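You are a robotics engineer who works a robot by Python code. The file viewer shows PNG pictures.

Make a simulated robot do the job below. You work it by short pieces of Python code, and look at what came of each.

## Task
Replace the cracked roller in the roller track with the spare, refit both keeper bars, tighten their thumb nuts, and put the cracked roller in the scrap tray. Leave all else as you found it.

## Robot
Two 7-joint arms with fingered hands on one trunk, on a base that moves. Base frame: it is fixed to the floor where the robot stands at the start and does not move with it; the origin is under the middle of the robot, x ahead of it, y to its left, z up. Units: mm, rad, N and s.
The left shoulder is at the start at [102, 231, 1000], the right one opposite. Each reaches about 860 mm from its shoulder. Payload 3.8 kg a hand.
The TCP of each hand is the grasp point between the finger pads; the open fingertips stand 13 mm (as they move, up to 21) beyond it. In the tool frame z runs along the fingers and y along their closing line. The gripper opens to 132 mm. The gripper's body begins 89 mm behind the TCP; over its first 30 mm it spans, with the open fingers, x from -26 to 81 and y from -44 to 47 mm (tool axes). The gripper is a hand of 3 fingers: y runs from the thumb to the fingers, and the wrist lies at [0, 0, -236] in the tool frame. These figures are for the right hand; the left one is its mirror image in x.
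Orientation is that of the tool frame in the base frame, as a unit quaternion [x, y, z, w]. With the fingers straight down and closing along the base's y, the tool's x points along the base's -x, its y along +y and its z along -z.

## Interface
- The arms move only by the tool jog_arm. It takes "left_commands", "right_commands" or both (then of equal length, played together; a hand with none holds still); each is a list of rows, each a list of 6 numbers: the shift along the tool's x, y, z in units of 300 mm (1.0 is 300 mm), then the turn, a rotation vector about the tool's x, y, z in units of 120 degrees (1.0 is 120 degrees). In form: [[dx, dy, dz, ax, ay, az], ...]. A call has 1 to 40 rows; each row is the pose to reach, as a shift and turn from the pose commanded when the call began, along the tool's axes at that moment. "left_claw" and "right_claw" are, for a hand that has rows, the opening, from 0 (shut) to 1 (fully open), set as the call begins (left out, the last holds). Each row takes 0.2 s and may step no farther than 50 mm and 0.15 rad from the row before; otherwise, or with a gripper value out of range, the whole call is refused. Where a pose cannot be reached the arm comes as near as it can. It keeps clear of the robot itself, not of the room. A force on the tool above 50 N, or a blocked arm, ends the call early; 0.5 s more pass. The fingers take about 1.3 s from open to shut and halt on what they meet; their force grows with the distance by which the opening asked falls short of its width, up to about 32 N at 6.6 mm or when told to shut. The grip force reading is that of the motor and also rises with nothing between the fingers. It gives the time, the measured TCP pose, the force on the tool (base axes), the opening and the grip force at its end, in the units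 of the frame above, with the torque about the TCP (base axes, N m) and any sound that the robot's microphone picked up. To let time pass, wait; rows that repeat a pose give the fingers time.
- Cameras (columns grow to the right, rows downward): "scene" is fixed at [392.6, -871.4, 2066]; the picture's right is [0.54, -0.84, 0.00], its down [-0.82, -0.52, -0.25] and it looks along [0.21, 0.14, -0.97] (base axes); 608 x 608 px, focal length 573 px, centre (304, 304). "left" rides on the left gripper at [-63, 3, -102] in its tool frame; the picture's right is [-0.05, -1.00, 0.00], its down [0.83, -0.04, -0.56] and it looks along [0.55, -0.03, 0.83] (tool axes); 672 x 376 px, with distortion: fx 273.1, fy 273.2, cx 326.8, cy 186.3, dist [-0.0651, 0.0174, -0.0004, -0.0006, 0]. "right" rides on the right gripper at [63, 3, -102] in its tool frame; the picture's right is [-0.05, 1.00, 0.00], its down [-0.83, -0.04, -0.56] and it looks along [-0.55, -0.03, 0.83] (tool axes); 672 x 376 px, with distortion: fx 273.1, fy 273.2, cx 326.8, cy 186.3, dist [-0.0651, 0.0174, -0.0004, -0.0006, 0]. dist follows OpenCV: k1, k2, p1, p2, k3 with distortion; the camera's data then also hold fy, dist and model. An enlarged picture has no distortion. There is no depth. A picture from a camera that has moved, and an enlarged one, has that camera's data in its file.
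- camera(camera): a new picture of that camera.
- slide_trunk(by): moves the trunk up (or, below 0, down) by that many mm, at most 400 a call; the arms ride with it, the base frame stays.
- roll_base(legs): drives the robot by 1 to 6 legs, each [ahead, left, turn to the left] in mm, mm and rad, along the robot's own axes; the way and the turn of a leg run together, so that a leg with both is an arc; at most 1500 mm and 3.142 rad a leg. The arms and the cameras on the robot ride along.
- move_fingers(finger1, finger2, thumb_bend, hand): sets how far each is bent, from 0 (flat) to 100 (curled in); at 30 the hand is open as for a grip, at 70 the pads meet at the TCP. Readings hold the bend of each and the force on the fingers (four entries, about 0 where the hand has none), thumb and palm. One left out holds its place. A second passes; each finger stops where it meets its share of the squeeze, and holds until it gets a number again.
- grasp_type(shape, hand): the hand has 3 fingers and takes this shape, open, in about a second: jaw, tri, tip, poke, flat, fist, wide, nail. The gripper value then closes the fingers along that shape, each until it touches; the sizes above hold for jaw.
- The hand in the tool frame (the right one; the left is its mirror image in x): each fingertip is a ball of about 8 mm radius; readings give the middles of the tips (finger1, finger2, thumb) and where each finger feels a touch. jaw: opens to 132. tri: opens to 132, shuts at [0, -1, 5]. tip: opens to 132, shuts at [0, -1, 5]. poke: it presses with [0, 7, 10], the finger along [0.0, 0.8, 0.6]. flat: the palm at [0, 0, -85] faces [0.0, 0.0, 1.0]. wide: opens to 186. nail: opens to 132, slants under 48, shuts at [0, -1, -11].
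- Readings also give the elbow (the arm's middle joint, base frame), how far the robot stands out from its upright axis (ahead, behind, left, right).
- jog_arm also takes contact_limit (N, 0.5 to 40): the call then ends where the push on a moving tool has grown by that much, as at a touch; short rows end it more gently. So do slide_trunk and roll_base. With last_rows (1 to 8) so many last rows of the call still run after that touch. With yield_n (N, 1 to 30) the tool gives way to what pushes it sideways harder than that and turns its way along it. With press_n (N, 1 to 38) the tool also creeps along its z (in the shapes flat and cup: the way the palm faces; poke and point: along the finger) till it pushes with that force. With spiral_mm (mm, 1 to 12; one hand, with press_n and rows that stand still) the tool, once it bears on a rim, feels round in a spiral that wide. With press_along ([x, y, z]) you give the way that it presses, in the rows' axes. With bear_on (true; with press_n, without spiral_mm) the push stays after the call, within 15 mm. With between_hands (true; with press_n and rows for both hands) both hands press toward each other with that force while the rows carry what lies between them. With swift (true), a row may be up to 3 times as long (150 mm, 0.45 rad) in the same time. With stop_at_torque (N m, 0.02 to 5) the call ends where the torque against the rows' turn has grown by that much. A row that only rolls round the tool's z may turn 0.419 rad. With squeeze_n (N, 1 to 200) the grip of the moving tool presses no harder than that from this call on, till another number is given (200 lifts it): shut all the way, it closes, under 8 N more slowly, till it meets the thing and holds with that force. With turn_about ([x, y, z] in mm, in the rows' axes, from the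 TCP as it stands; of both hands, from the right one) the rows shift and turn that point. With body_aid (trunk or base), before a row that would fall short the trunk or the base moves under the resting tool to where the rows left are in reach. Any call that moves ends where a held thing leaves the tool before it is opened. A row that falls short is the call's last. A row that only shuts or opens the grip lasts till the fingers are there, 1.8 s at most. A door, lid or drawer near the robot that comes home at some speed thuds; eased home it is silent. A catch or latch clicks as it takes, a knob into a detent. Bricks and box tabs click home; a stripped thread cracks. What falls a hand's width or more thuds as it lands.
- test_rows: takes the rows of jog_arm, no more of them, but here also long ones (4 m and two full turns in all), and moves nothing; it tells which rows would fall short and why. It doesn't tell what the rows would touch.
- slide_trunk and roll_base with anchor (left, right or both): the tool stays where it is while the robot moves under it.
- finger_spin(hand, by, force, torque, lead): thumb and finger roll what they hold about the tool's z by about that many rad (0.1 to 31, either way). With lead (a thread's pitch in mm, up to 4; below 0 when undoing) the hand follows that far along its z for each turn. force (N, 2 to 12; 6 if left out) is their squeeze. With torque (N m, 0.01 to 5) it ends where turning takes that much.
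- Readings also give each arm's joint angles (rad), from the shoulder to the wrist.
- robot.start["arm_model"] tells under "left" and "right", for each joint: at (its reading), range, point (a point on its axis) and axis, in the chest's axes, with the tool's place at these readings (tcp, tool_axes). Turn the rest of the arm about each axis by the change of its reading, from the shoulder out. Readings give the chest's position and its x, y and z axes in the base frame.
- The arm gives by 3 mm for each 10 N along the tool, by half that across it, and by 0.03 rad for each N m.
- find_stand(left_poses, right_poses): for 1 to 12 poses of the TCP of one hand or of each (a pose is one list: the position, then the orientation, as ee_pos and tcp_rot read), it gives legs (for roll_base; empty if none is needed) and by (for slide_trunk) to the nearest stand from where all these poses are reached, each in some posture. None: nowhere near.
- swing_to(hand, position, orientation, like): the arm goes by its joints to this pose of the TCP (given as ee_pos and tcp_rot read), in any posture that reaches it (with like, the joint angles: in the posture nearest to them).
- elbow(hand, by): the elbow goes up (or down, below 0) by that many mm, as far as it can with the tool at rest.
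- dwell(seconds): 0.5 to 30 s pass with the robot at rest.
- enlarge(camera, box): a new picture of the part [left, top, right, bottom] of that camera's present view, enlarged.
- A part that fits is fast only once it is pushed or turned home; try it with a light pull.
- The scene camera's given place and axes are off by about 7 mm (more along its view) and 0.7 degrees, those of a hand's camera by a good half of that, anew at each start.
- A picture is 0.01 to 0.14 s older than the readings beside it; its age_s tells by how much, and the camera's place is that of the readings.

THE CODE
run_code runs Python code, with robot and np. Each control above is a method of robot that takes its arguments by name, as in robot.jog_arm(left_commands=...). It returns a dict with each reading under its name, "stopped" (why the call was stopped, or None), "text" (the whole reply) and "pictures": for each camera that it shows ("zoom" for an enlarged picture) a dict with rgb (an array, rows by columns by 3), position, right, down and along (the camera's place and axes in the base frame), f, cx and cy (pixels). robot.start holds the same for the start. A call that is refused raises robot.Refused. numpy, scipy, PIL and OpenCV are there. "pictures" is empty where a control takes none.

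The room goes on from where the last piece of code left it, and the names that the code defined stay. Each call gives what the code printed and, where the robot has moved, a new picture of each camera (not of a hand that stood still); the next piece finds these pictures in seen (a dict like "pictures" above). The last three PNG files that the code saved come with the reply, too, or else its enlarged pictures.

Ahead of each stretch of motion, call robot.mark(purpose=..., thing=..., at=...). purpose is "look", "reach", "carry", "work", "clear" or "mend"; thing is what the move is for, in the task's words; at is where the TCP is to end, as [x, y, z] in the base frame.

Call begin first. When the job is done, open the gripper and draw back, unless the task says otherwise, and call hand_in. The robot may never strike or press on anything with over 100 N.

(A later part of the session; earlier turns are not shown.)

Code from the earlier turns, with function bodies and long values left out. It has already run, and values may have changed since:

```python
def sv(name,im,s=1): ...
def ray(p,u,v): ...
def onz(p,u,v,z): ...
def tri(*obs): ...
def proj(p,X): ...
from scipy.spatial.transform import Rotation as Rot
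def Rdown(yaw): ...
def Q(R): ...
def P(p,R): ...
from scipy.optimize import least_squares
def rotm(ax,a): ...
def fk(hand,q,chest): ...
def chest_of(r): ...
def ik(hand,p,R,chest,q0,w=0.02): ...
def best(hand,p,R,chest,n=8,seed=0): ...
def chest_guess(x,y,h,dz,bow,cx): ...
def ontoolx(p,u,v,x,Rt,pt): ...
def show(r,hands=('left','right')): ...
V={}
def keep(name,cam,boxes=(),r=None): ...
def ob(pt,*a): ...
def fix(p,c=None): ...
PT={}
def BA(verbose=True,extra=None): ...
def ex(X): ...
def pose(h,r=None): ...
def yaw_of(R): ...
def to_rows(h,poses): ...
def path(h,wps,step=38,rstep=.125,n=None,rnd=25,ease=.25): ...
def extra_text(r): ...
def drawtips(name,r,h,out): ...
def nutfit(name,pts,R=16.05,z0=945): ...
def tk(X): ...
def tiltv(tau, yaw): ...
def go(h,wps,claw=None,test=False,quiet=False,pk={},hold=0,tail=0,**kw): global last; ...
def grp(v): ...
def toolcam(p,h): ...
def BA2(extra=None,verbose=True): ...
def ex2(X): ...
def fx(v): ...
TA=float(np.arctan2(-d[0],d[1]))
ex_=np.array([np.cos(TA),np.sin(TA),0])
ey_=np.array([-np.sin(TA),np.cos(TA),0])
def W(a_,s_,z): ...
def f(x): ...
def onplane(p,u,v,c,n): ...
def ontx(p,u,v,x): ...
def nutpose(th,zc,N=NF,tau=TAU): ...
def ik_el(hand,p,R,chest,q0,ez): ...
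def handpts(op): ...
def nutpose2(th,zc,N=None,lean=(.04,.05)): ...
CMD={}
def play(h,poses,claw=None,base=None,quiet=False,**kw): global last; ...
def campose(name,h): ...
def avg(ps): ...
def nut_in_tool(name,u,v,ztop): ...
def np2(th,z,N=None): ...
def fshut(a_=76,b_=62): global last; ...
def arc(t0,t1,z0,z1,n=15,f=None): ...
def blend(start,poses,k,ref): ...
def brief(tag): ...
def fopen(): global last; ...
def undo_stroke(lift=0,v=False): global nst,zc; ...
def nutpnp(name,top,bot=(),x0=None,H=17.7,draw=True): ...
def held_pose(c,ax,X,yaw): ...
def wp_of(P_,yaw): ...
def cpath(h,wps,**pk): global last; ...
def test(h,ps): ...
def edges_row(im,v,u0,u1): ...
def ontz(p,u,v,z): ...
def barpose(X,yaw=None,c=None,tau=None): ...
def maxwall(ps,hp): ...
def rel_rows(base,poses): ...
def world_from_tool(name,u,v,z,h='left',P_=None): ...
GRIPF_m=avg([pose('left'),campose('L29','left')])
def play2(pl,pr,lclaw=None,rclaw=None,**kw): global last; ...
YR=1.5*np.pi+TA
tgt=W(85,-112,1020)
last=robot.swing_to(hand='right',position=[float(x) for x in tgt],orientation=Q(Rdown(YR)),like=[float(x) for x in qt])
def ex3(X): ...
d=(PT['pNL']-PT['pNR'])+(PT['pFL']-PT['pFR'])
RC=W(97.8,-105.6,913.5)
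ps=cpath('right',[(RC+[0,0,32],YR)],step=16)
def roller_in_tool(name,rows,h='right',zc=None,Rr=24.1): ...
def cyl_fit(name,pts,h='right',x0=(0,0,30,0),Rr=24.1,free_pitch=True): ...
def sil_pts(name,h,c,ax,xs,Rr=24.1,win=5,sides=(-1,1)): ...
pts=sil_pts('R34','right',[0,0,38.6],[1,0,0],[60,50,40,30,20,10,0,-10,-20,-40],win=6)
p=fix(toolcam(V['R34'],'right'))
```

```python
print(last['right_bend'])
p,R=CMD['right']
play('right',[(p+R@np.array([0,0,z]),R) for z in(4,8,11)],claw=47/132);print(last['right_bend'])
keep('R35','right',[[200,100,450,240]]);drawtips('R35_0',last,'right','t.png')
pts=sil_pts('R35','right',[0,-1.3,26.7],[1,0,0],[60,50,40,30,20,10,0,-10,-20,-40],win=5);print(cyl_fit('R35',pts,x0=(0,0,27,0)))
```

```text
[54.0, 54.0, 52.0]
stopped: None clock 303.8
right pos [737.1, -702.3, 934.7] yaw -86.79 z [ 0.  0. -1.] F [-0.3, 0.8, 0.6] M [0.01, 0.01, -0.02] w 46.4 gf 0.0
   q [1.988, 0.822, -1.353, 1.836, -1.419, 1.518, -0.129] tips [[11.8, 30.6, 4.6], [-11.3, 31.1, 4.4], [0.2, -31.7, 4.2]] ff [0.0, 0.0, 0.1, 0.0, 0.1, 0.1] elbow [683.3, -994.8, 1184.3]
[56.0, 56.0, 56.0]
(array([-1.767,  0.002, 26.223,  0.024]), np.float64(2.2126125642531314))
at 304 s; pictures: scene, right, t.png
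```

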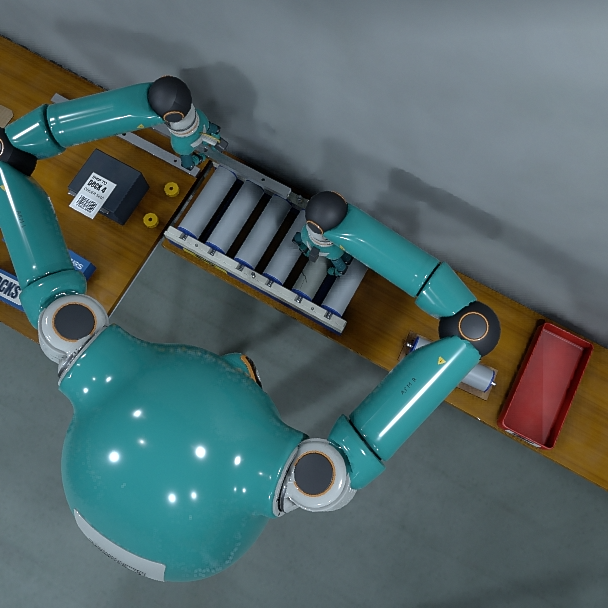

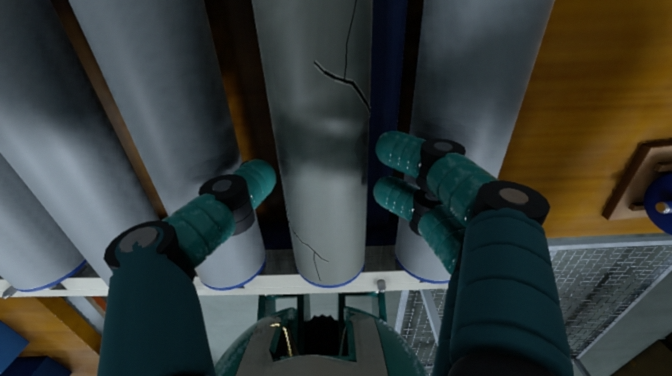

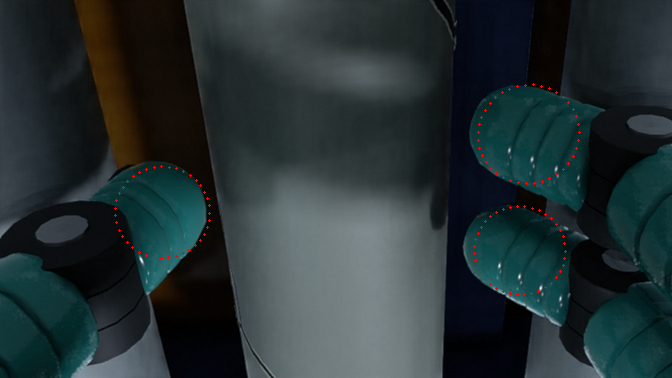

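```python
p,R=CMD['right']
play('right',[(p+R@np.array([0,-1.0,z]),R) for z in(2,5,9,13,16,18.5,20.5)],claw=52/132,contact_limit=6);extra_text(last);print(last.get('right_touch'))
keep('R36','right',[[200,100,450,240]]);drawtips('R36_0',last,'right','t.png')
pts=sil_pts('R36','right',[0,-.4,6.5],[1,0,0],[50,40,30,25,-30,-40,-50,-60],win=5);print(cyl_fit('R36',pts,x0=(0,0,7,0)))
```

```text
stopped: None clock 305.5
right pos [736.7, -699.0, 914.6] yaw -86.79 z [ 0.    -0.002 -1.   ] F [-0.4, 1.7, 1.5] M [-0.16, -0.02, -0.03] w 51.4 gf 0.0
   q [1.96, 0.805, -1.372, 1.836, -1.454, 1.494, -0.122] tips [[12.3, 32.4, 5.3], [-12.3, 32.7, 5.1], [0.3, -34.9, 4.2]] ff [1.6, 1.5, 0.0, 0.0, 0.0, 0.0] elbow [689.0, -993.2, 1173.0]
clock: 305.5
right joints allow a turn about the tool's z of: [3.142, -2.793]
[[11.9, 52.7, -5.9], [-12.0, 52.8, -5.7], None]
(array([ 1.367,  0.005, 10.381,  0.042]), np.float64(2.478090391665731))
at 306 s; pictures: scene, right, t.png
```

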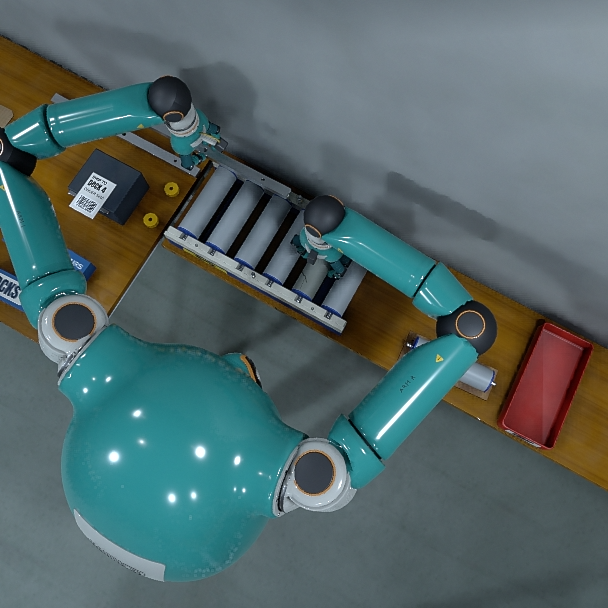

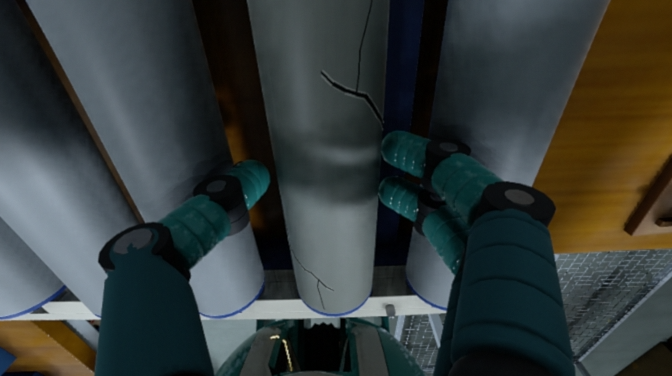

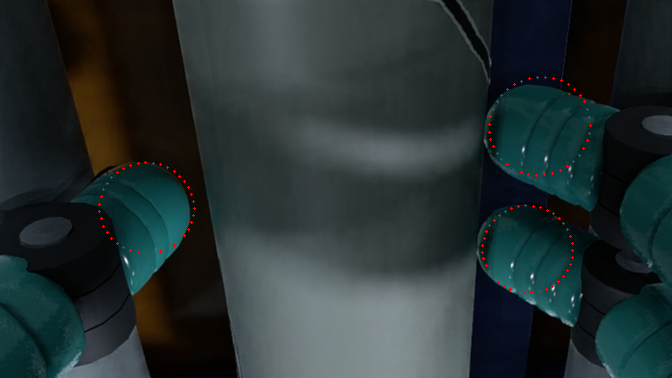

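```python
play('right',[CMD['right']]*3,claw=0,squeeze_n=200);print(last.get('right_touch'))
keep('R37','right',[[200,100,450,240],[260,270,420,360]])
GRIPR=CMD['right'];GRIPR_m=avg([pose('right'),campose('R37','right')]);print(tk(GRIPR[0]),tk(GRIPR_m[0]))
robot.mark(purpose='carry',thing='cracked roller',at=list(W(110,-275,892)))
p,R=CMD['right']
play('right',[(p+[0,0,z],R) for z in(2,5,9,14,19,24)],contact_limit=14);extra_text(last);print(last.get('right_touch'))
keep('R38','right',[[260,230,420,320]]);
```

```text
stopped: None clock 306.9
right pos [737.8, -698.6, 913.6] yaw -86.79 z [ 0.  0. -1.] F [0.4, 0.0, 0.2] M [0.0, 0.02, -0.01] w 41.6 gf 32.3
   q [1.958, 0.806, -1.372, 1.838, -1.456, 1.491, -0.122] tips [[12.0, 28.8, 5.1], [-12.3, 29.0, 5.1], [0.1, -28.7, 3.2]] ff [15.3, 15.3, 0.0, 0.1, 30.8, 0.1] elbow [684.4, -996.1, 1170.7]
[[12.0, 23.6, 6.1], [-11.8, 24.0, 5.2], [-0.1, -23.2, 4.7]]
[  97.8 -104.6  914. ] [  97.8 -103.3  913.7]
stopped: None clock 308.5
right pos [738.1, -700.4, 937.1] yaw -86.79 z [ 0.  0. -1.] F [0.8, 0.3, -1.4] M [-0.03, 0.03, 0.02] w 41.6 gf 31.5
   q [1.991, 0.819, -1.344, 1.831, -1.415, 1.527, -0.129] tips [[12.0, 28.8, 5.1], [-12.3, 29.0, 5.1], [-0.1, -27.1, 2.9]] ff [15.2, 15.2, 0.0, 0.0, 30.3, 0.0] elbow [683.6, -995.7, 1182.3]
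clock: 308.5
right joints allow a turn about the tool's z of: [3.142, -2.793]
[[12.0, 24.1, 6.3], [-12.4, 23.7, 6.4], [0.3, -21.9, 4.8]]
at 309 s; pictures: scene, right, 269_zoom.png, 270_zoom.png, 273_zoom.png
```

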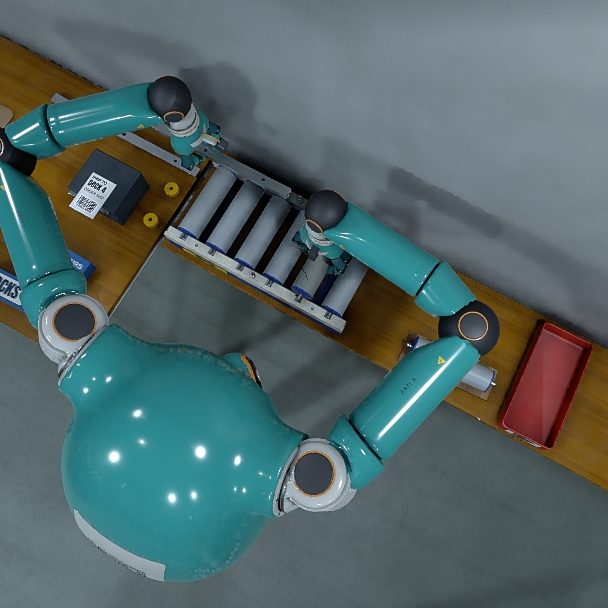

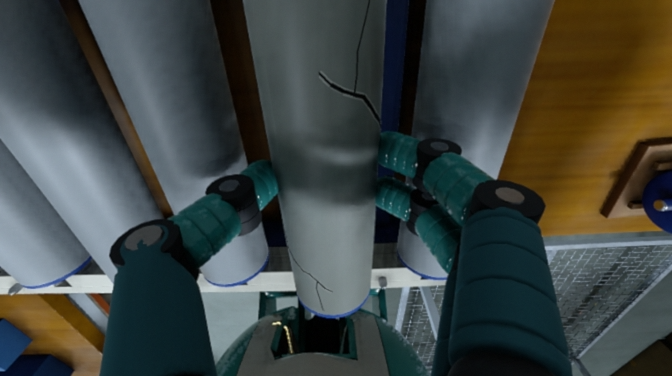

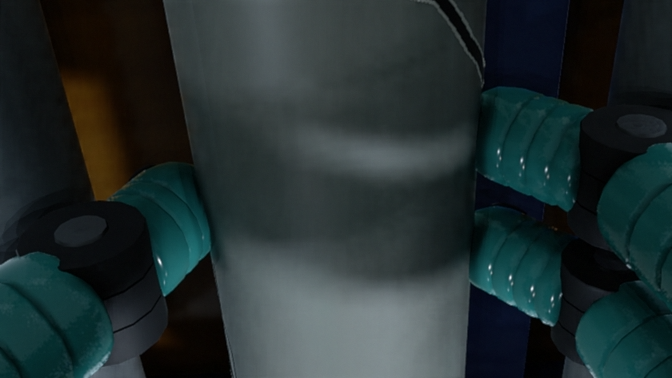

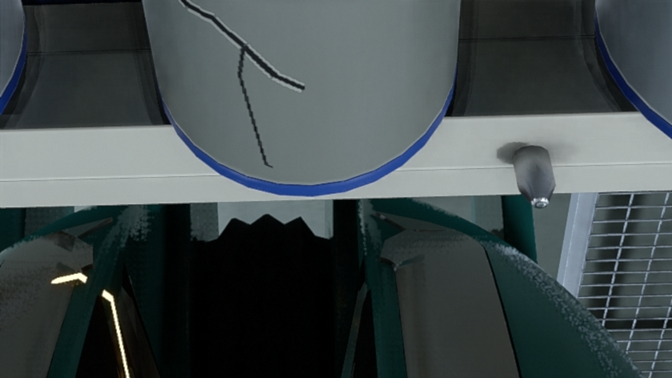

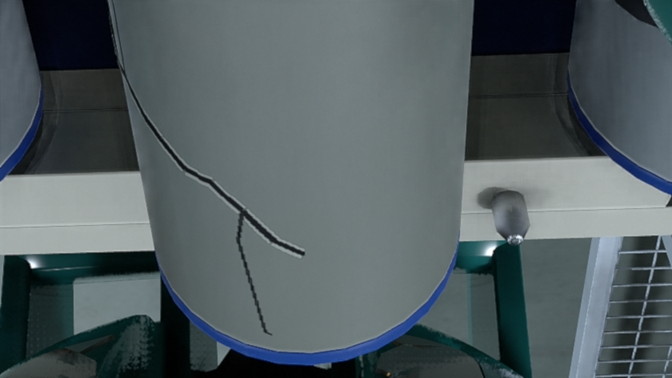

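```python
PC=W(122,-272,892.6)
robot.mark(purpose='carry',thing='cracked roller',at=list(PC))
ps=cpath('right',[(W(98,-108,982),YR),(W(120,-262,980),YR),(PC+[0,0,45],YR),(PC+[0,0,6],YR)],rnd=16)
test('right',ps)
play('right',ps)
p,R=CMD['right']
play('right',[(p-[0,0,z],R) for z in(2,4,6,8,10,12)],contact_limit=2.5);extra_text(last)
keep('R39','right');
```

```text
9 every row is in reach
right fingertips at the last pose, as now bent (base frame): [[784.0, -895.0, 893.0], [760.0, -896.0, 893.0], [769.0, -838.0, 895.0]]
stopped: None clock 310.8
right pos [770.5, -866.9, 897.4] yaw -86.79 z [ 0.    -0.002 -1.   ] F [-0.3, 0.1, -1.6] M [0.02, 0.01, -0.01] w 41.6 gf 31.7
   q [1.791, 1.239, -1.347, 1.946, -1.48, 1.454, -0.469] tips [[12.0, 28.8, 5.1], [-12.3, 29.0, 5.1], [-0.1, -27.1, 2.9]] ff [15.0, 15.1, 0.0, 0.0, 30.0, 0.0] elbow [623.9, -1127.5, 1166.0]
stopped: stopped in row 5 (right hand): the force on the tool changed by as much as was asked; the commanded pose now lies on the row's line, as far along as the tool got clock 312.2
right pos [770.4, -865.4, 892.5] yaw -86.91 z [ 0.  0. -1.] F [0.4, -0.4, -1.8] M [-0.03, -0.04, -0.02] w 41.6 gf 32.2
   q [1.782, 1.236, -1.351, 1.944, -1.489, 1.447, -0.469] tips [[12.0, 28.8, 5.1], [-12.3, 29.0, 5.1], [-0.1, -27.1, 2.9]] ff [15.0, 14.9, 0.0, 0.0, 29.9, 0.1] elbow [625.0, -1126.6, 1162.9]
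clock: 312.2
right joints allow a turn about the tool's z of: [3.491, -2.443]
stopped in row 5 (right hand): the force on the tool changed by as much as was asked; the commanded pose now lies on the row's line, as far along as the tool got
at 312 s; pictures: scene, right
```

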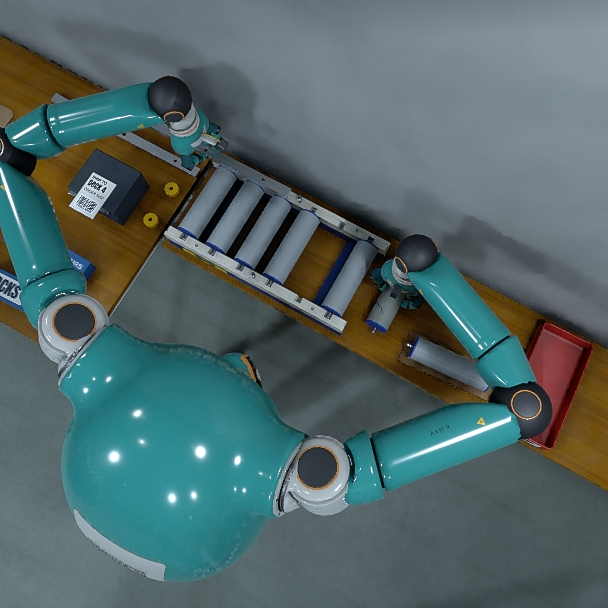

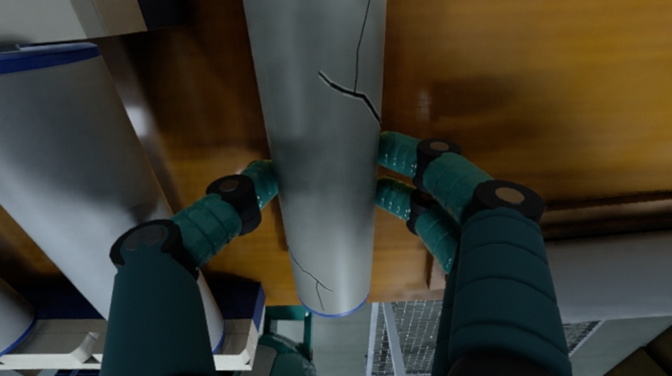

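```python
print(tri((fx('Zc'),558,410),(fx('R2_2'),84,242),(fx('R1_1'),313,153)))
silS=[('R2_2',[(120,177),(520,127),(135,296),(530,251)]),('Zc',[(140,150),(540,334),(88,265),(490,451)]),('L2_2',[(150,118),(550,106),(120,248),(500,238)]),('R33_2',[(380,145),(665,112),(385,332),(665,305)]),('R1_1',[(335,113),(585,79),(340,188),(595,157)])]
capS=[('R2_2',1,[(530,128),(538,155),(542,190),(543,225),(540,247)]),('R2_2',-1,[(106,181),(100,215),(104,250),(115,280),(125,294)]),('R33_2',1,[(244,240),(256,195),(290,160),(250,285),(285,328),(320,337)]),('L2_2',1,[(79,205),(86,165),(105,130),(84,238)]),('Zc',-1,[(551,345),(549,375),(535,410),(515,438)])]
def f(x):
    c=x[:3];ax=np.array([-np.sin(x[3]),np.cos(x[3]),0]);L=x[4];Rr=x[5];res=[]
    for v,pts in silS:
        p=fx(v)
        for u,w in pts:
            o,d=ray(p,u,w);n=np.cross(d,ax);n/=np.linalg.norm(n);res.append(abs((c-o)@n)-Rr)
    for v,k,pts in capS:
        p=fx(v)
        for u,w in pts:
            o,d=ray(p,u,w);cc=c+ax*k*L/2;X=o+d*((cc-o)@ax)/(d@ax);res.append((np.linalg.norm(X-cc)-Rr)*abs(d@ax))
    return res
s=least_squares(f,[701,-1041,892,.13,169,24]);print(s.x,np.std(s.fun),np.round(s.fun,1));SP=s.x
```

```text
(array([  713.3, -1138. ,   892. ]), [0.2, 0.2, 0.2])
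[  700.541 -1039.973   893.05      0.122   168.778    23.63 ] 0.32222468162138795 [-0.3  0.5  0.2  0.1 -0.1 -0.3 -0.  -0.  -0.4 -0.3  0.3  0.3  0.1  0.6 -0.1 -0.1 -0.4  0.2 -0.1  0.3  0.   0.3  0.5  0.1 -0.  -0.3 -0.4 -0.2 -0.6 -0.3 -0.3
  0.4  0.6 -0.3  0.  -0.1 -0.5 -0.2 -0.2 -0.2 -0.3  0.5  0.7 -0.1]
at 312 s; pictures: none, as the robot has not moved
```

```python
CMD['right']=avg([pose('right'),campose('R39','right')]);PARKC=CMD['right']
SPC=np.array([700.7,-1040.3,900.6]);YS=np.pi+.125
robot.mark(purpose='clear',thing='cracked roller',at=list(PARKC[0]+[0,0,55]))
p,R=CMD['right']
play('right',[(p+[0,0,z],R) for z in(-.8,-.8,0,8,22)],claw=62/132,quiet=True)
robot.mark(purpose='reach',thing='spare roller',at=list(SPC))
ps=cpath('right',[(p+[0,0,62],YR),([725,-985,975],YS+.5),(SPC+[0,0,55],YS),(SPC,YS)],rnd=16,rstep=.14)
test('right',ps)
play('right',ps)
keep('R40','right',[[260,270,420,360]])
pts=sil_pts('R40','right',[0,0,8],[1,0,0],[55,48,40,32,-32,-40,-50,-60,-70],win=7);print(np.round(pts,1).tolist());print(cyl_fit('R40',pts,x0=(0,0,7,0)))
```

```text
16 every row is in reach
right fingertips at the last pose, as now bent (base frame): [[665.0, -1058.0, 895.0], [662.0, -1035.0, 895.0], [742.0, -1037.0, 896.0]]
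stopped: None clock 318.0
right pos [702.8, -1041.8, 899.2] yaw -172.46 z [-0.001 -0.002 -1.   ] F [0.3, 0.2, 0.2] M [0.02, 0.05, 0.05] w 61.6 gf 0.1
   q [1.618, 1.805, -1.354, 2.142, -1.424, 1.323, 0.632] tips [[12.2, 37.9, 4.4], [-12.0, 39.2, 5.1], [0.4, -40.0, 4.4]] ff [0.0, 0.1, 0.1, 0.0, 0.0, 0.1] elbow [469.9, -1219.4, 1205.8]
[[388.2, 39.5], [387.0, 60.5], [385.5, 83.5], [384.3, 103.5], [375.2, 226.5], [374.7, 237.5], [373.7, 250.5], [372.8, 262.5], [372.3, 273.5], [254.1, 47.5], [257.3, 68.5], [260.9, 90.5], [264.5, 111.5], [285.2, 231.5], [287.2, 242.5], [281.7, 255.5], [291.6, 267.5], [293.5, 278.5]]
(array([0.61 , 0.01 , 6.395, 0.024]), np.float64(3.2859180419111063))
at 318 s; pictures: scene, right, 284_zoom.png
```

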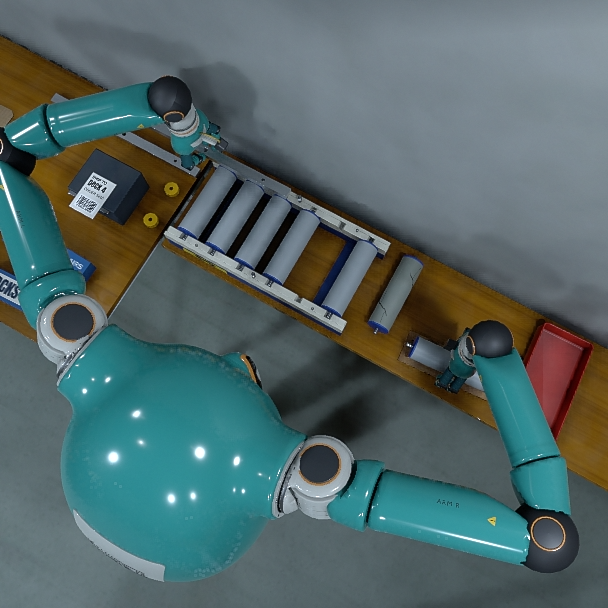

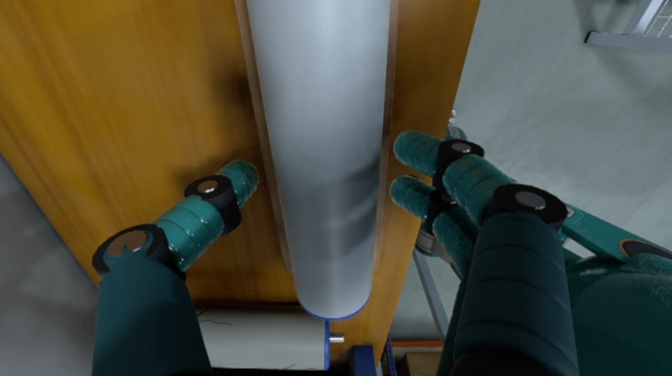

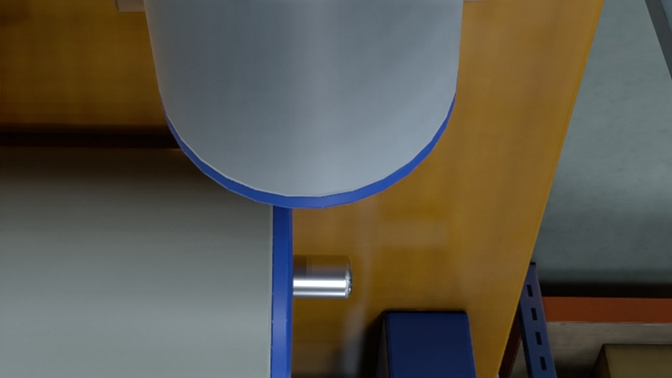

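```python
p,R=CMD['right']
play('right',[(p+R@np.array([-.8,0,-1.0]),R)]*4,claw=0,squeeze_n=200);print(last.get('right_touch'))
robot.mark(purpose='carry',thing='spare roller',at=list(W(97.8,-105.6,914)))
p,R=CMD['right']
ps=cpath('right',[(p+[0,0,85],YS),(W(90,-250,995),YS+1.05),(W(97.8,-112,985),YR),(W(97.8,-105,950),YR)],rnd=18,rstep=.13)
test('right',ps)
play('right',ps);extra_text(last)
keep('R41','right',[[260,270,420,360],[260,215,420,305]]);
```

```text
stopped: None clock 319.3
right pos [702.4, -1041.4, 899.6] yaw -172.46 z [-0.001 -0.002 -1.   ] F [-0.5, -0.3, -0.1] M [-0.02, 0.0, -0.02] w 42.1 gf 31.6
   q [1.62, 1.805, -1.353, 2.143, -1.422, 1.325, 0.632] tips [[12.3, 29.2, 4.9], [-12.3, 29.1, 4.4], [-0.5, -29.2, 3.6]] ff [9.8, 9.9, 0.1, 0.1, 19.5, 0.0] elbow [469.9, -1219.4, 1205.8]
[[12.1, 24.6, 6.2], [-11.5, 24.4, 6.4], [0.4, -22.4, 4.4]]
18 every row is in reach
right fingertips at the last pose, as now bent (base frame): [[751.0, -730.0, 945.0], [727.0, -732.0, 945.0], [736.0, -673.0, 946.0]]
stopped: None clock 323.5
right pos [738.3, -701.9, 949.7] yaw -86.56 z [ 0.  0. -1.] F [0.0, 0.1, -1.5] M [-0.01, 0.03, 0.02] w 41.2 gf 32.7
   q [1.99, 0.826, -1.304, 1.829, -1.405, 1.564, -0.138] tips [[12.3, 29.2, 4.9], [-12.3, 29.1, 4.4], [-0.5, -27.9, 3.2]] ff [14.7, 14.7, 0.0, 0.1, 29.1, 0.0] elbow [685.7, -994.8, 1183.5]
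clock: 323.5
right joints allow a turn about the tool's z of: [3.142, -2.793]
at 323 s; pictures: scene, right, 290_zoom.png, 291_zoom.png
```

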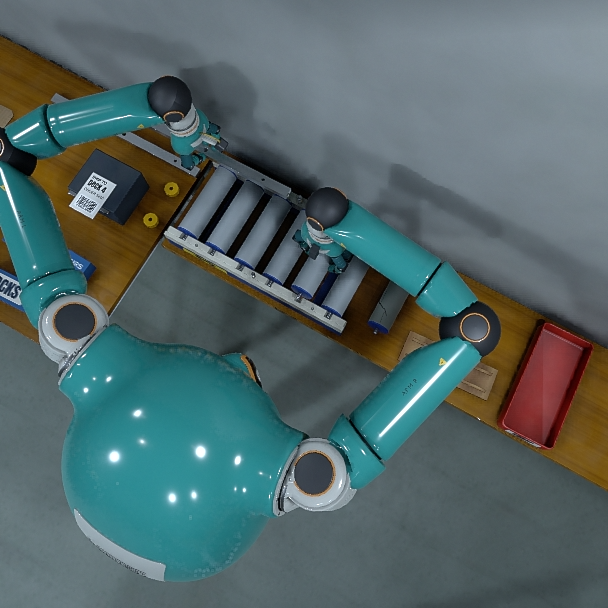

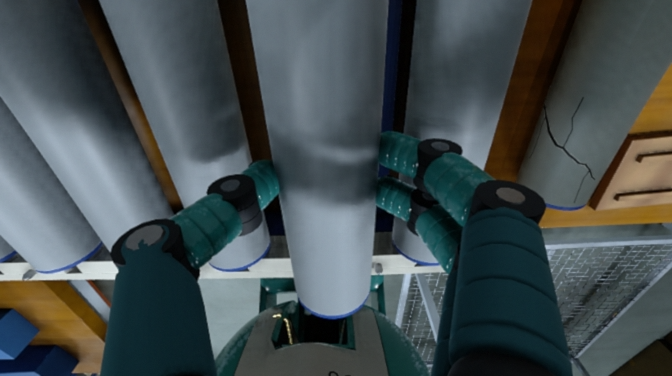

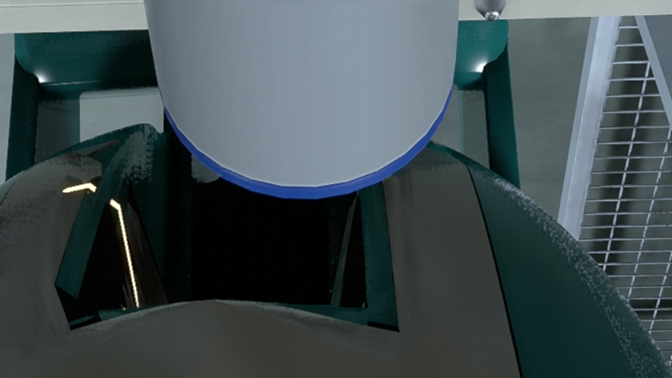

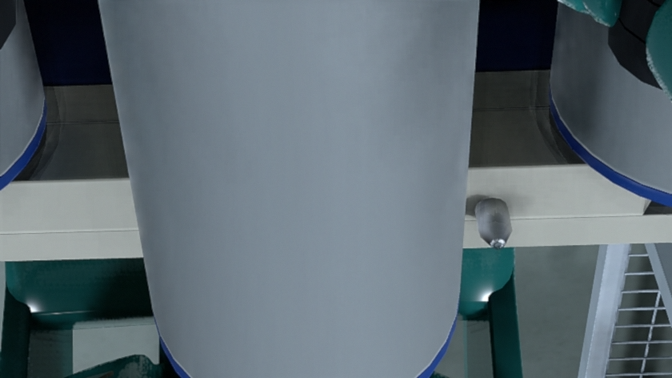

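```python
def hand_from_mark(name,u,v,X,h):
    p=fix(toolcam(V[name],h));tp,tR=avg([campose(name,h),(V[name]['tp'],V[name]['tR'])])
    o,d=ray(p,u,v);o=tp+tR@o;d=tR@d;Y=o+d*(X[2]-o[2])/d[2]
    return tk(tp),tk(tp+(X-Y)),round(np.degrees(yaw_of(tR)),2)
print('R37',hand_from_mark('R37_1',540,202,PT['tipNR'],'right'))
print('R38',hand_from_mark('R38_0',514,239,PT['tipNR'],'right'))
print('R41',hand_from_mark('R41_1',497,242,PT['tipNR'],'right'),tk(CMD['right'][0]),np.degrees(yaw_of(CMD['right'][1])))
for n in('R38','R41'):
    pts=sil_pts(n,'right',[0,.9,7.8],[1,0,0],[60,52,44,36,28,-36,-44,-52,-60],win=3);print(n,cyl_fit(n,pts,x0=(0,0,7,0)))
```

```text
R37 (array([  97.8, -103.3,  913.7]), array([  97.2, -104.9,  913.7]), np.float64(-86.82))
R38 (array([  97.5, -104.3,  937.2]), array([  98.1, -105.4,  937.2]), np.float64(-86.78))
R41 (array([  97.6, -105.6,  949.4]), array([  97.8, -106.1,  949.4]), np.float64(-86.53)) [  97.8 -105.   950. ] -86.78928331708548
R38 (array([-0.001, -0.003,  7.294,  0.003]), np.float64(0.327972210093904))
R41 (array([0.474, 0.006, 8.204, 0.   ]), np.float64(0.3164540556510538))
at 323 s; pictures: none, as the robot has not moved
```

```python
p,R=CMD['right']
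play('right',[(p+ey_*1.0-[0,0,z],R) for z in(4,9,14,19,23,27,30,33,35.5,38,40)],contact_limit=5);extra_text(last);print(last.get('right_touch'),tk(pose('right')[0]))
keep('R42','right',[[260,270,420,360]]);keep('S42','scene',[[270,210,380,330]]);
```

```text
stopped: stopped in row 11 (right hand): the force on the tool changed by as much as was asked; the commanded pose now lies on the row's line, as far along as the tool got clock 326.3
right pos [737.3, -700.7, 914.6] yaw -86.56 z [ 0.  0. -1.] F [0.1, 1.0, -1.0] M [0.02, 0.0, -0.01] w 41.4 gf 31.9
   q [1.936, 0.806, -1.335, 1.84, -1.47, 1.518, -0.126] tips [[12.3, 29.2, 4.9], [-12.3, 29.1, 4.4], [-0.5, -27.9, 3.2]] ff [14.9, 14.8, 0.0, 0.0, 29.7, 0.1] elbow [687.2, -995.2, 1165.6]
clock: 326.3
right joints allow a turn about the tool's z of: [3.142, -2.793]
stopped in row 11 (right hand): the force on the tool changed by as much as was asked; the commanded pose now lies on the row's line, as far along as the tool got
[[12.7, 24.0, 5.6], [-11.2, 23.9, 6.8], [0.5, -22.5, 5.8]] [  97.9 -105.1  914.6]
at 326 s; pictures: scene, right, 295_zoom.png, 297_zoom.png
```

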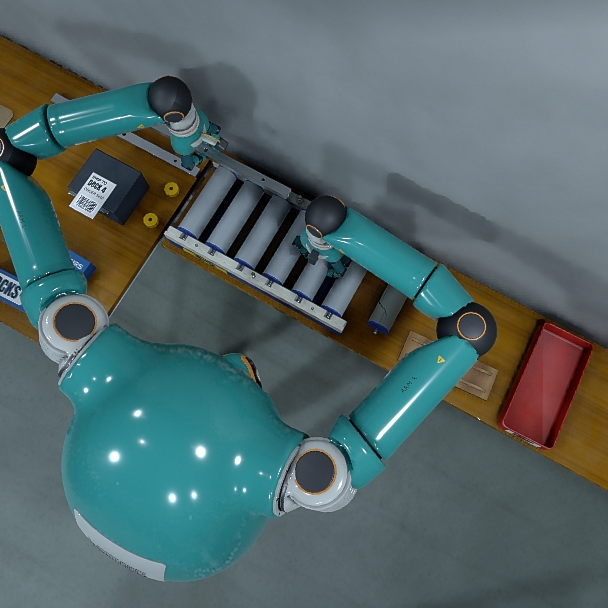

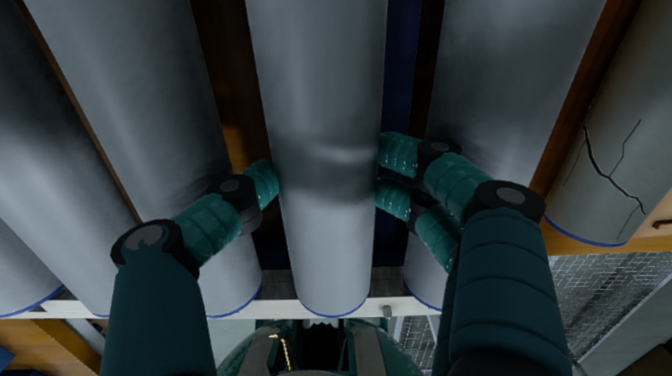

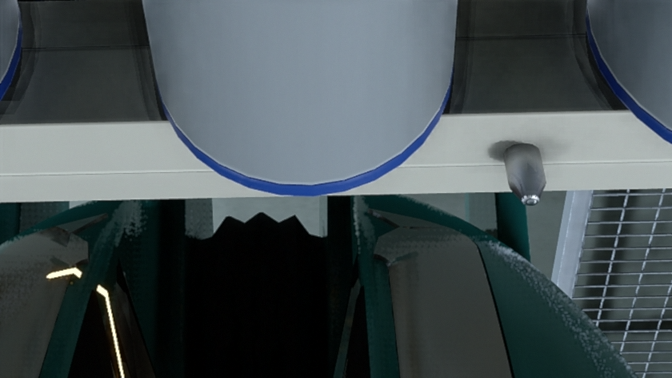

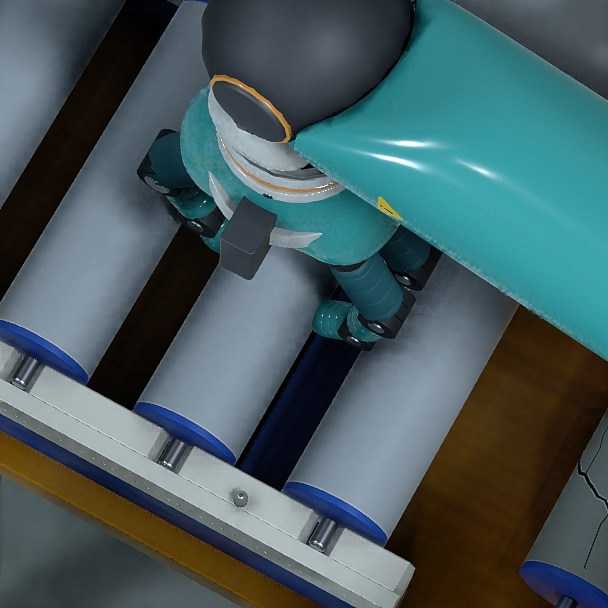

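```python
CMD['right']=avg([pose('right'),campose('R42','right')])
robot.mark(purpose='clear',thing='spare roller',at=list(W(98,-105,960)))
p,R=CMD['right']
play('right',[(p+[0,0,z],R) for z in(0,0,2,6,12,22,36,50)],claw=51/132)
keep('L43','left',[[200,105,390,265],[240,290,380,376],[215,0,375,90]]);
```

```text
stopped: None clock 328.9
right pos [738.1, -700.9, 964.3] yaw -86.56 z [ 0.  0. -1.] F [-0.3, 0.1, -0.2] M [0.03, 0.0, 0.01] w 51.4 gf 0.1
   q [2.005, 0.826, -1.278, 1.817, -1.384, 1.593, -0.14] tips [[11.4, 32.9, 4.8], [-12.5, 34.1, 5.2], [-0.1, -33.9, 4.1]] ff [0.0, 0.0, 0.0, 0.0, 0.0, 0.0] elbow [685.2, -997.0, 1185.9]
at 329 s; pictures: scene, right, 301_zoom.png, 302_zoom.png, 303_zoom.png
```

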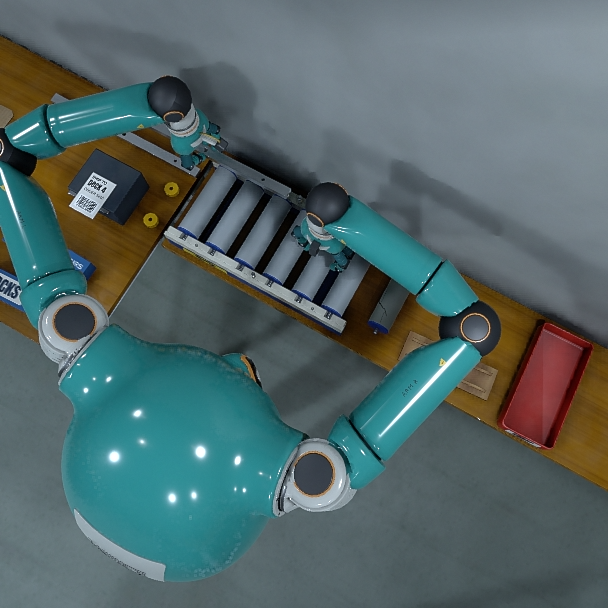

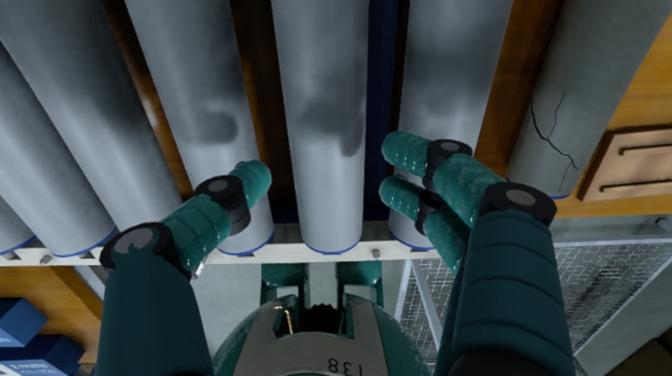

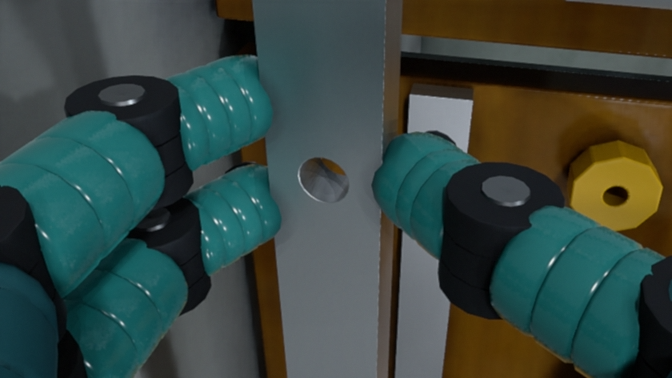

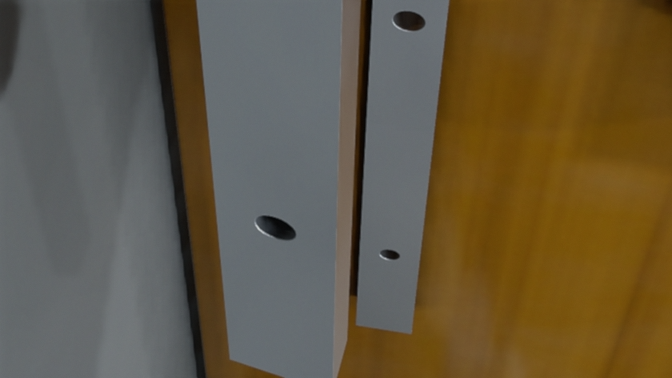

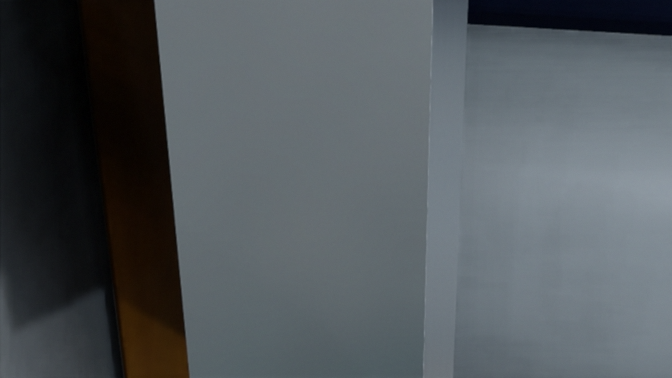

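```python
def barfit(points,lines,x0,h='left'):
    def f(x):
        R=Rot.from_rotvec(x[3:]).as_matrix();res=[]
        for v,(u,w),X in points:
            p=fix(toolcam(V[v],h));Xt=x[:3]+R@np.array(X,float);res+=list((proj(p,Xt)-[u,w]))
        for v,pts,(y,z) in lines:
            p=fix(toolcam(V[v],h));c=x[:3]+R@np.array([0,y,z]);ax=R[:,0];n=np.cross(c-p['position'],ax);n/=np.linalg.norm(n)
            for u,w in pts: res.append(ray(p,u,w)[1]@n*p['f'])
        return res
    s=least_squares(f,x0,loss='soft_l1');print('bar in tool',s.x[:3].round(2),s.x[3:].round(4),'res',np.round(s.fun,1).tolist(),'sd',np.sqrt(np.diag(np.linalg.inv(s.jac.T@s.jac))).round(3))
    return s.x[:3],Rot.from_rotvec(s.x[3:]).as_matrix()
def epts(v,guess,w=4): return [(edges_row(V[v]['rgb'],int(y),int(x)-w,int(x)+w+1),int(y)+.5) for x,y in guess]
BF=barfit([('L43_0',(323.5,180),(0,0,0)),('L43_1',(275,227.5),(140,0,0)),('L43_1',(229.5,359),(200,11,0))],
 [('L43_2',epts('L43_2',[(156,20),(171,190),(187,360)]),(11,0)),('L43_2',epts('L43_2',[(432,20),(428,190),(424,360)]),(-11,0)),('L43_2',epts('L43_2',[(467,20),(454,360)]),(-11,10)),
  ('L43_1',epts('L43_1',[(198,20),(213,190),(227,340)]),(11,0)),('L43_1',epts('L43_1',[(342,20),(338,190),(333,360)]),(-11,0)),('L43_1',epts('L43_1',[(359,30),(352,230),(348,320)],3),(-11,10)),
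  ('L43_0',epts('L43_0',[(254,20),(283,340)]),(11,0)),('L43_0',epts('L43_0',[(385,20),(378,340)]),(-11,0)),('L43_0',epts('L43_0',[(401,20),(392,350)],3),(-11,10))],[0,13,0,-.15,0,0])
def pose_for_bar(B,X,yaw):
    t,Rb=B;R=Rdown(yaw)@Rb.T;return np.array(X,float)-R@t,R
pp,RR=pose_for_bar(BF,W(195.6,-.6,926.1),TA);print(pp,RR[:,2],np.degrees(yaw_of(RR)),GRIPF_m[0],GRIPF_m[1][:,2],np.degrees(yaw_of(GRIPF_m[1])))
```

```text
bar in tool [ 1.   13.7   0.29] [0.252 0.    0.004] res [-0.0, -0.0, 0.3, 0.1, 0.2, -0.0, -0.1, 0.0, -0.0, -0.8, 0.9, 1.1, -0.2, 0.2, -0.1, -0.0, 0.1, -0.9, -0.0, 0.5, -0.1, -0.2, -0.3, 0.0, 0.2, -1.0, -0.5, -0.2, 2.2] sd [0.287 0.049 0.264 0.008 0.001 0.   ]
[ 815.745 -592.676  922.97 ] [ 0.249  0.014 -0.969] 3.475626157216961 [ 816.224 -592.82   925.307] [ 0.124  0.003 -0.992] 3.4131135138277346
at 329 s; pictures: none, as the robot has not moved
```

```python
BFu=(BF[0],Rot.from_rotvec([.21,0,.002]).as_matrix())
def fb(a_,s_,z,dyaw=0): return pose_for_bar(BFu,W(a_,s_,z),TA+dyaw)
pr=cpath('right',[(W(105,-150,975),YR),(W(122,-272,965),YR)],n=8)
pl=[CMD['left']]*3+cpath('left',[wp_of(fb(188,40,972),TA),wp_of(fb(195.6,-.6,962),TA),wp_of(fb(195.6,-.6,954),TA)],rnd=8,n=11)
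robot.mark(purpose='carry',thing='far keeper bar',at=list(fb(195.6,-.6,926)[0]))
play2(pl,pr,rclaw=64/132)
keep('L44','left',[[240,280,400,370],[560,130,672,330],[280,0,440,150]]);
```

```text
stopped: None clock 332.1
left pos [817.4, -593.3, 952.5] yaw 3.53 z [ 0.211  0.009 -0.977] F [-0.6, 0.4, -1.8] M [0.02, 0.02, -0.03] w 20.2 gf 17.4
   q [1.833, 0.841, -1.131, 1.744, -1.716, 1.641, -1.841] tips [[-12.1, 29.7, 8.2], [12.1, 28.4, 8.7], [0.2, -4.4, 0.0]] ff [8.9, 8.9, 0.0, 0.0, 17.7, 0.1] elbow [649.8, -322.6, 1141.6]
right pos [772.6, -867.0, 963.2] yaw -86.79 z [ 0.004 -0.002 -1.   ] F [0.2, 0.4, 0.1] M [0.01, 0.03, 0.01] w 63.6 gf 0.0
   q [1.862, 1.262, -1.237, 1.92, -1.379, 1.599, -0.485] tips [[11.8, 40.1, 4.6], [-12.6, 39.5, 4.7], [0.2, -41.2, 3.6]] ff [0.0, 0.0, 0.0, 0.0, 0.0, 0.0] elbow [621.8, -1124.0, 1187.3]
at 332 s; pictures: scene, right, left, 308_zoom.png, 309_zoom.png, 310_zoom.png
```

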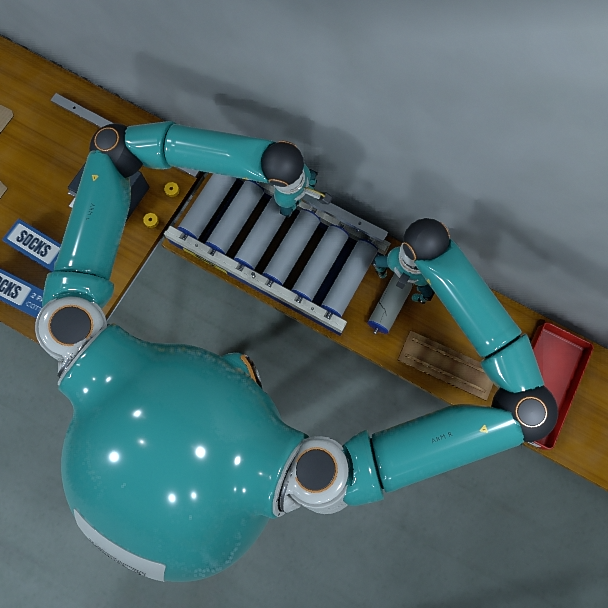

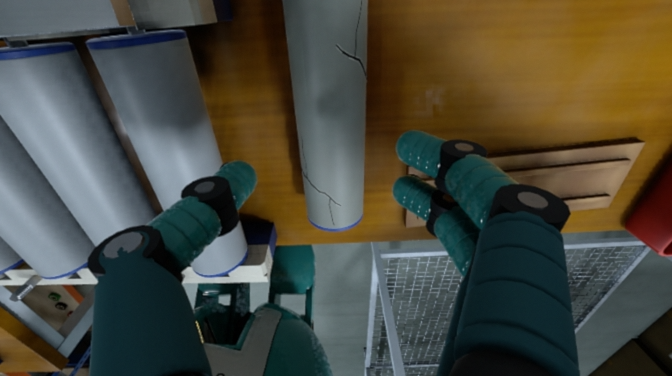

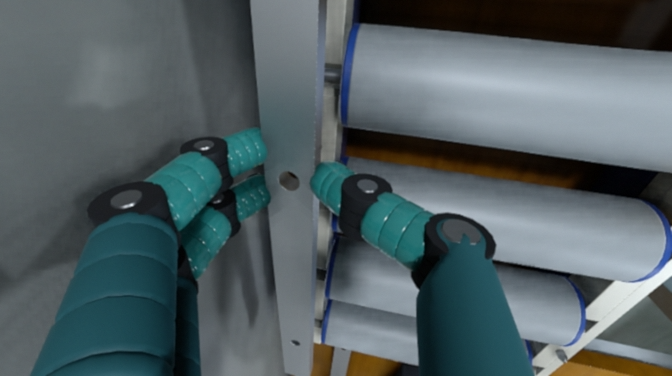

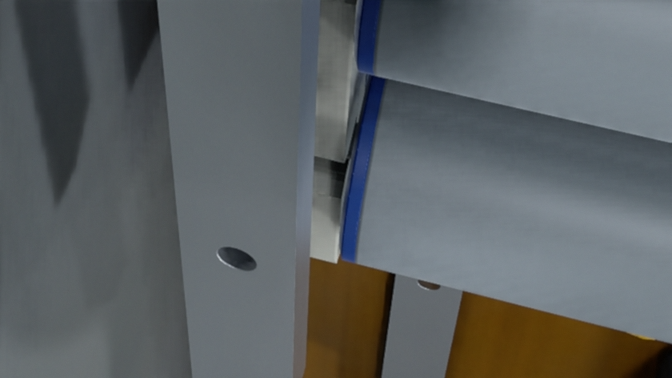

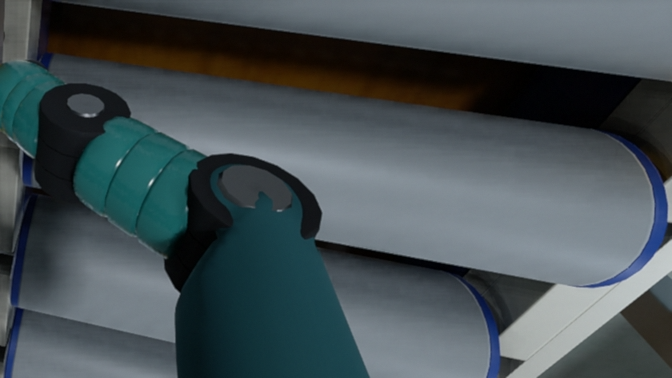

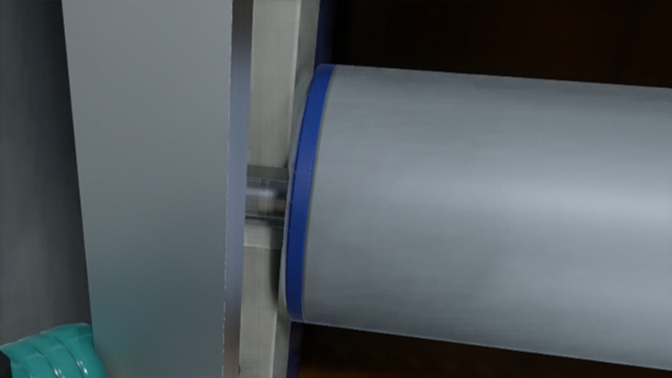

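```python
Pm=avg([pose('left'),campose('L44','left')])
print('bar centre by readings',tk(Pm[0]+Pm[1]@BF[0]),'dir',(Pm[1]@BF[1][:,0])@ex_,(Pm[1]@BF[1][:,0])[2],'cmd',tk(CMD['left'][0]+CMD['left'][1]@BF[0]))
for v,pts in(('L44_2',epts('L44_2',[(301,15),(297,60),(275,340),(274,365)],3)+[(268,164.5),(262,248)]),('L44_0',epts('L44_0',[(349,80),(346,130),(339,230)],3)+[(337,262),(330,158),(326,197)])):
    print(v,[(np.round(q,1).tolist(),tk(world_from_tool(v,*q,916.0,P_=Pm)).tolist()) for q in pts])
keep('L44b','left',[[300,35,380,115]]);keep('S44','scene',[[310,190,400,280]]);
```

```text
bar centre by readings [197.7  -2.  955.9] dir -0.0007692610493009492 -0.0031137049020359122 cmd [195.6  -0.6 954. ]
L44_2 [([300.1, 15.5], [185.0, -67.0, 916.0]), ([296.6, 60.5], [185.0, -60.6, 916.0]), ([275.3, 340.5], [185.1, -8.7, 916.0]), ([273.2, 365.5], [185.2, -2.7, 916.0]), ([268.0, 164.5], [189.0, -43.6, 916.0]), ([262, 248], [189.2, -28.1, 916.0])]
L44_0 [([350.9, 80.5], [185.6, 137.9, 916.0]), ([346.5, 130.5], [185.8, 156.2, 916.0]), ([340.2, 230.5], [185.6, 198.1, 916.0]), ([337, 262], [185.9, 213.2, 916.0]), ([330, 158], [189.1, 168.3, 916.0]), ([326, 197], [189.5, 184.9, 916.0])]
at 332 s; pictures: 313_zoom.png, 315_zoom.png
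```

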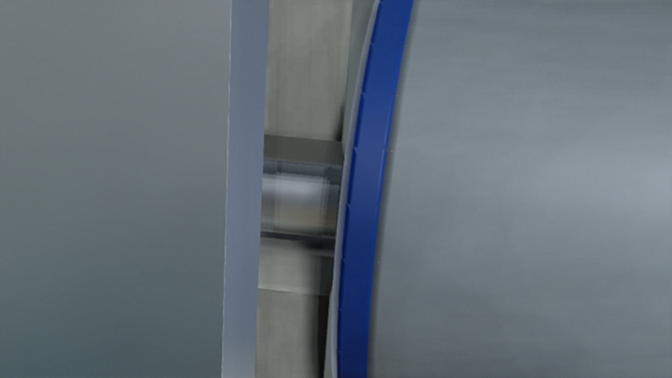

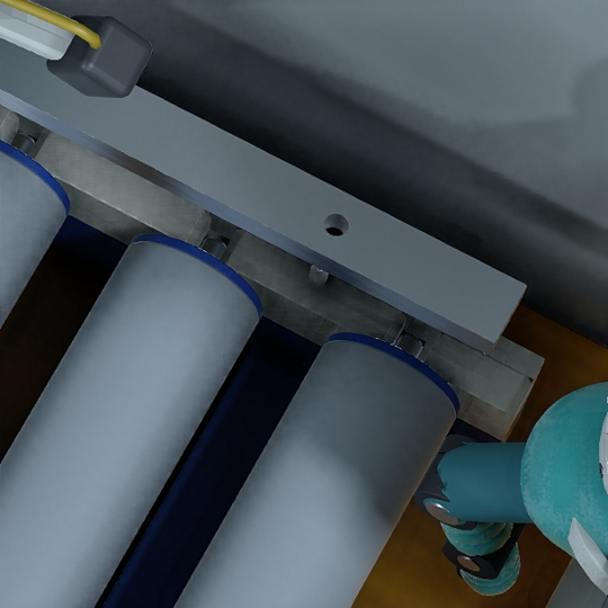

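```python
print('scene check of right hole',tk(onz(fx('S44_0'),336,224,955.5)))
dcor=-1.9*ex_+1.2*ey_
p,R=CMD['left']
zs=[0,2,4,6,8,10,13,16,19,22,24,26,28,30,32,34]
play('left',[(p+dcor-[0,0,z],R) for z in zs],contact_limit=5);extra_text(last)
keep('L45','left',[[200,105,390,265],[240,290,380,376]]);Pm=avg([pose('left'),campose('L45','left')]);print(tk(Pm[0]+Pm[1]@BF[0]))
```

```text
scene check of right hole [ 198.  -141.   955.5]
stopped: stopped in row 16 (left hand): the force on the tool changed by as much as was asked; the commanded pose now lies on the row's line, as far along as the tool got clock 335.9
left pos [815.4, -591.1, 924.4] yaw 3.53 z [ 0.214  0.009 -0.977] F [1.4, -0.1, -1.0] M [0.02, -0.01, 0.0] w 20.1 gf 18.5
   q [1.784, 0.841, -1.155, 1.77, -1.763, 1.599, -1.827] tips [[-12.1, 29.7, 8.2], [12.1, 28.4, 8.7], [-0.4, -3.1, -0.1]] ff [9.1, 9.1, 0.0, 0.1, 17.9, 0.0] elbow [649.3, -317.6, 1126.4]
clock: 335.9
left joints allow a turn about the tool's z of: [1.047, -4.887]
stopped in row 16 (left hand): the force on the tool changed by as much as was asked; the commanded pose now lies on the row's line, as far along as the tool got
[195.5   0.3 926.6]
at 336 s; pictures: scene, left, 318_zoom.png, 319_zoom.png
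```

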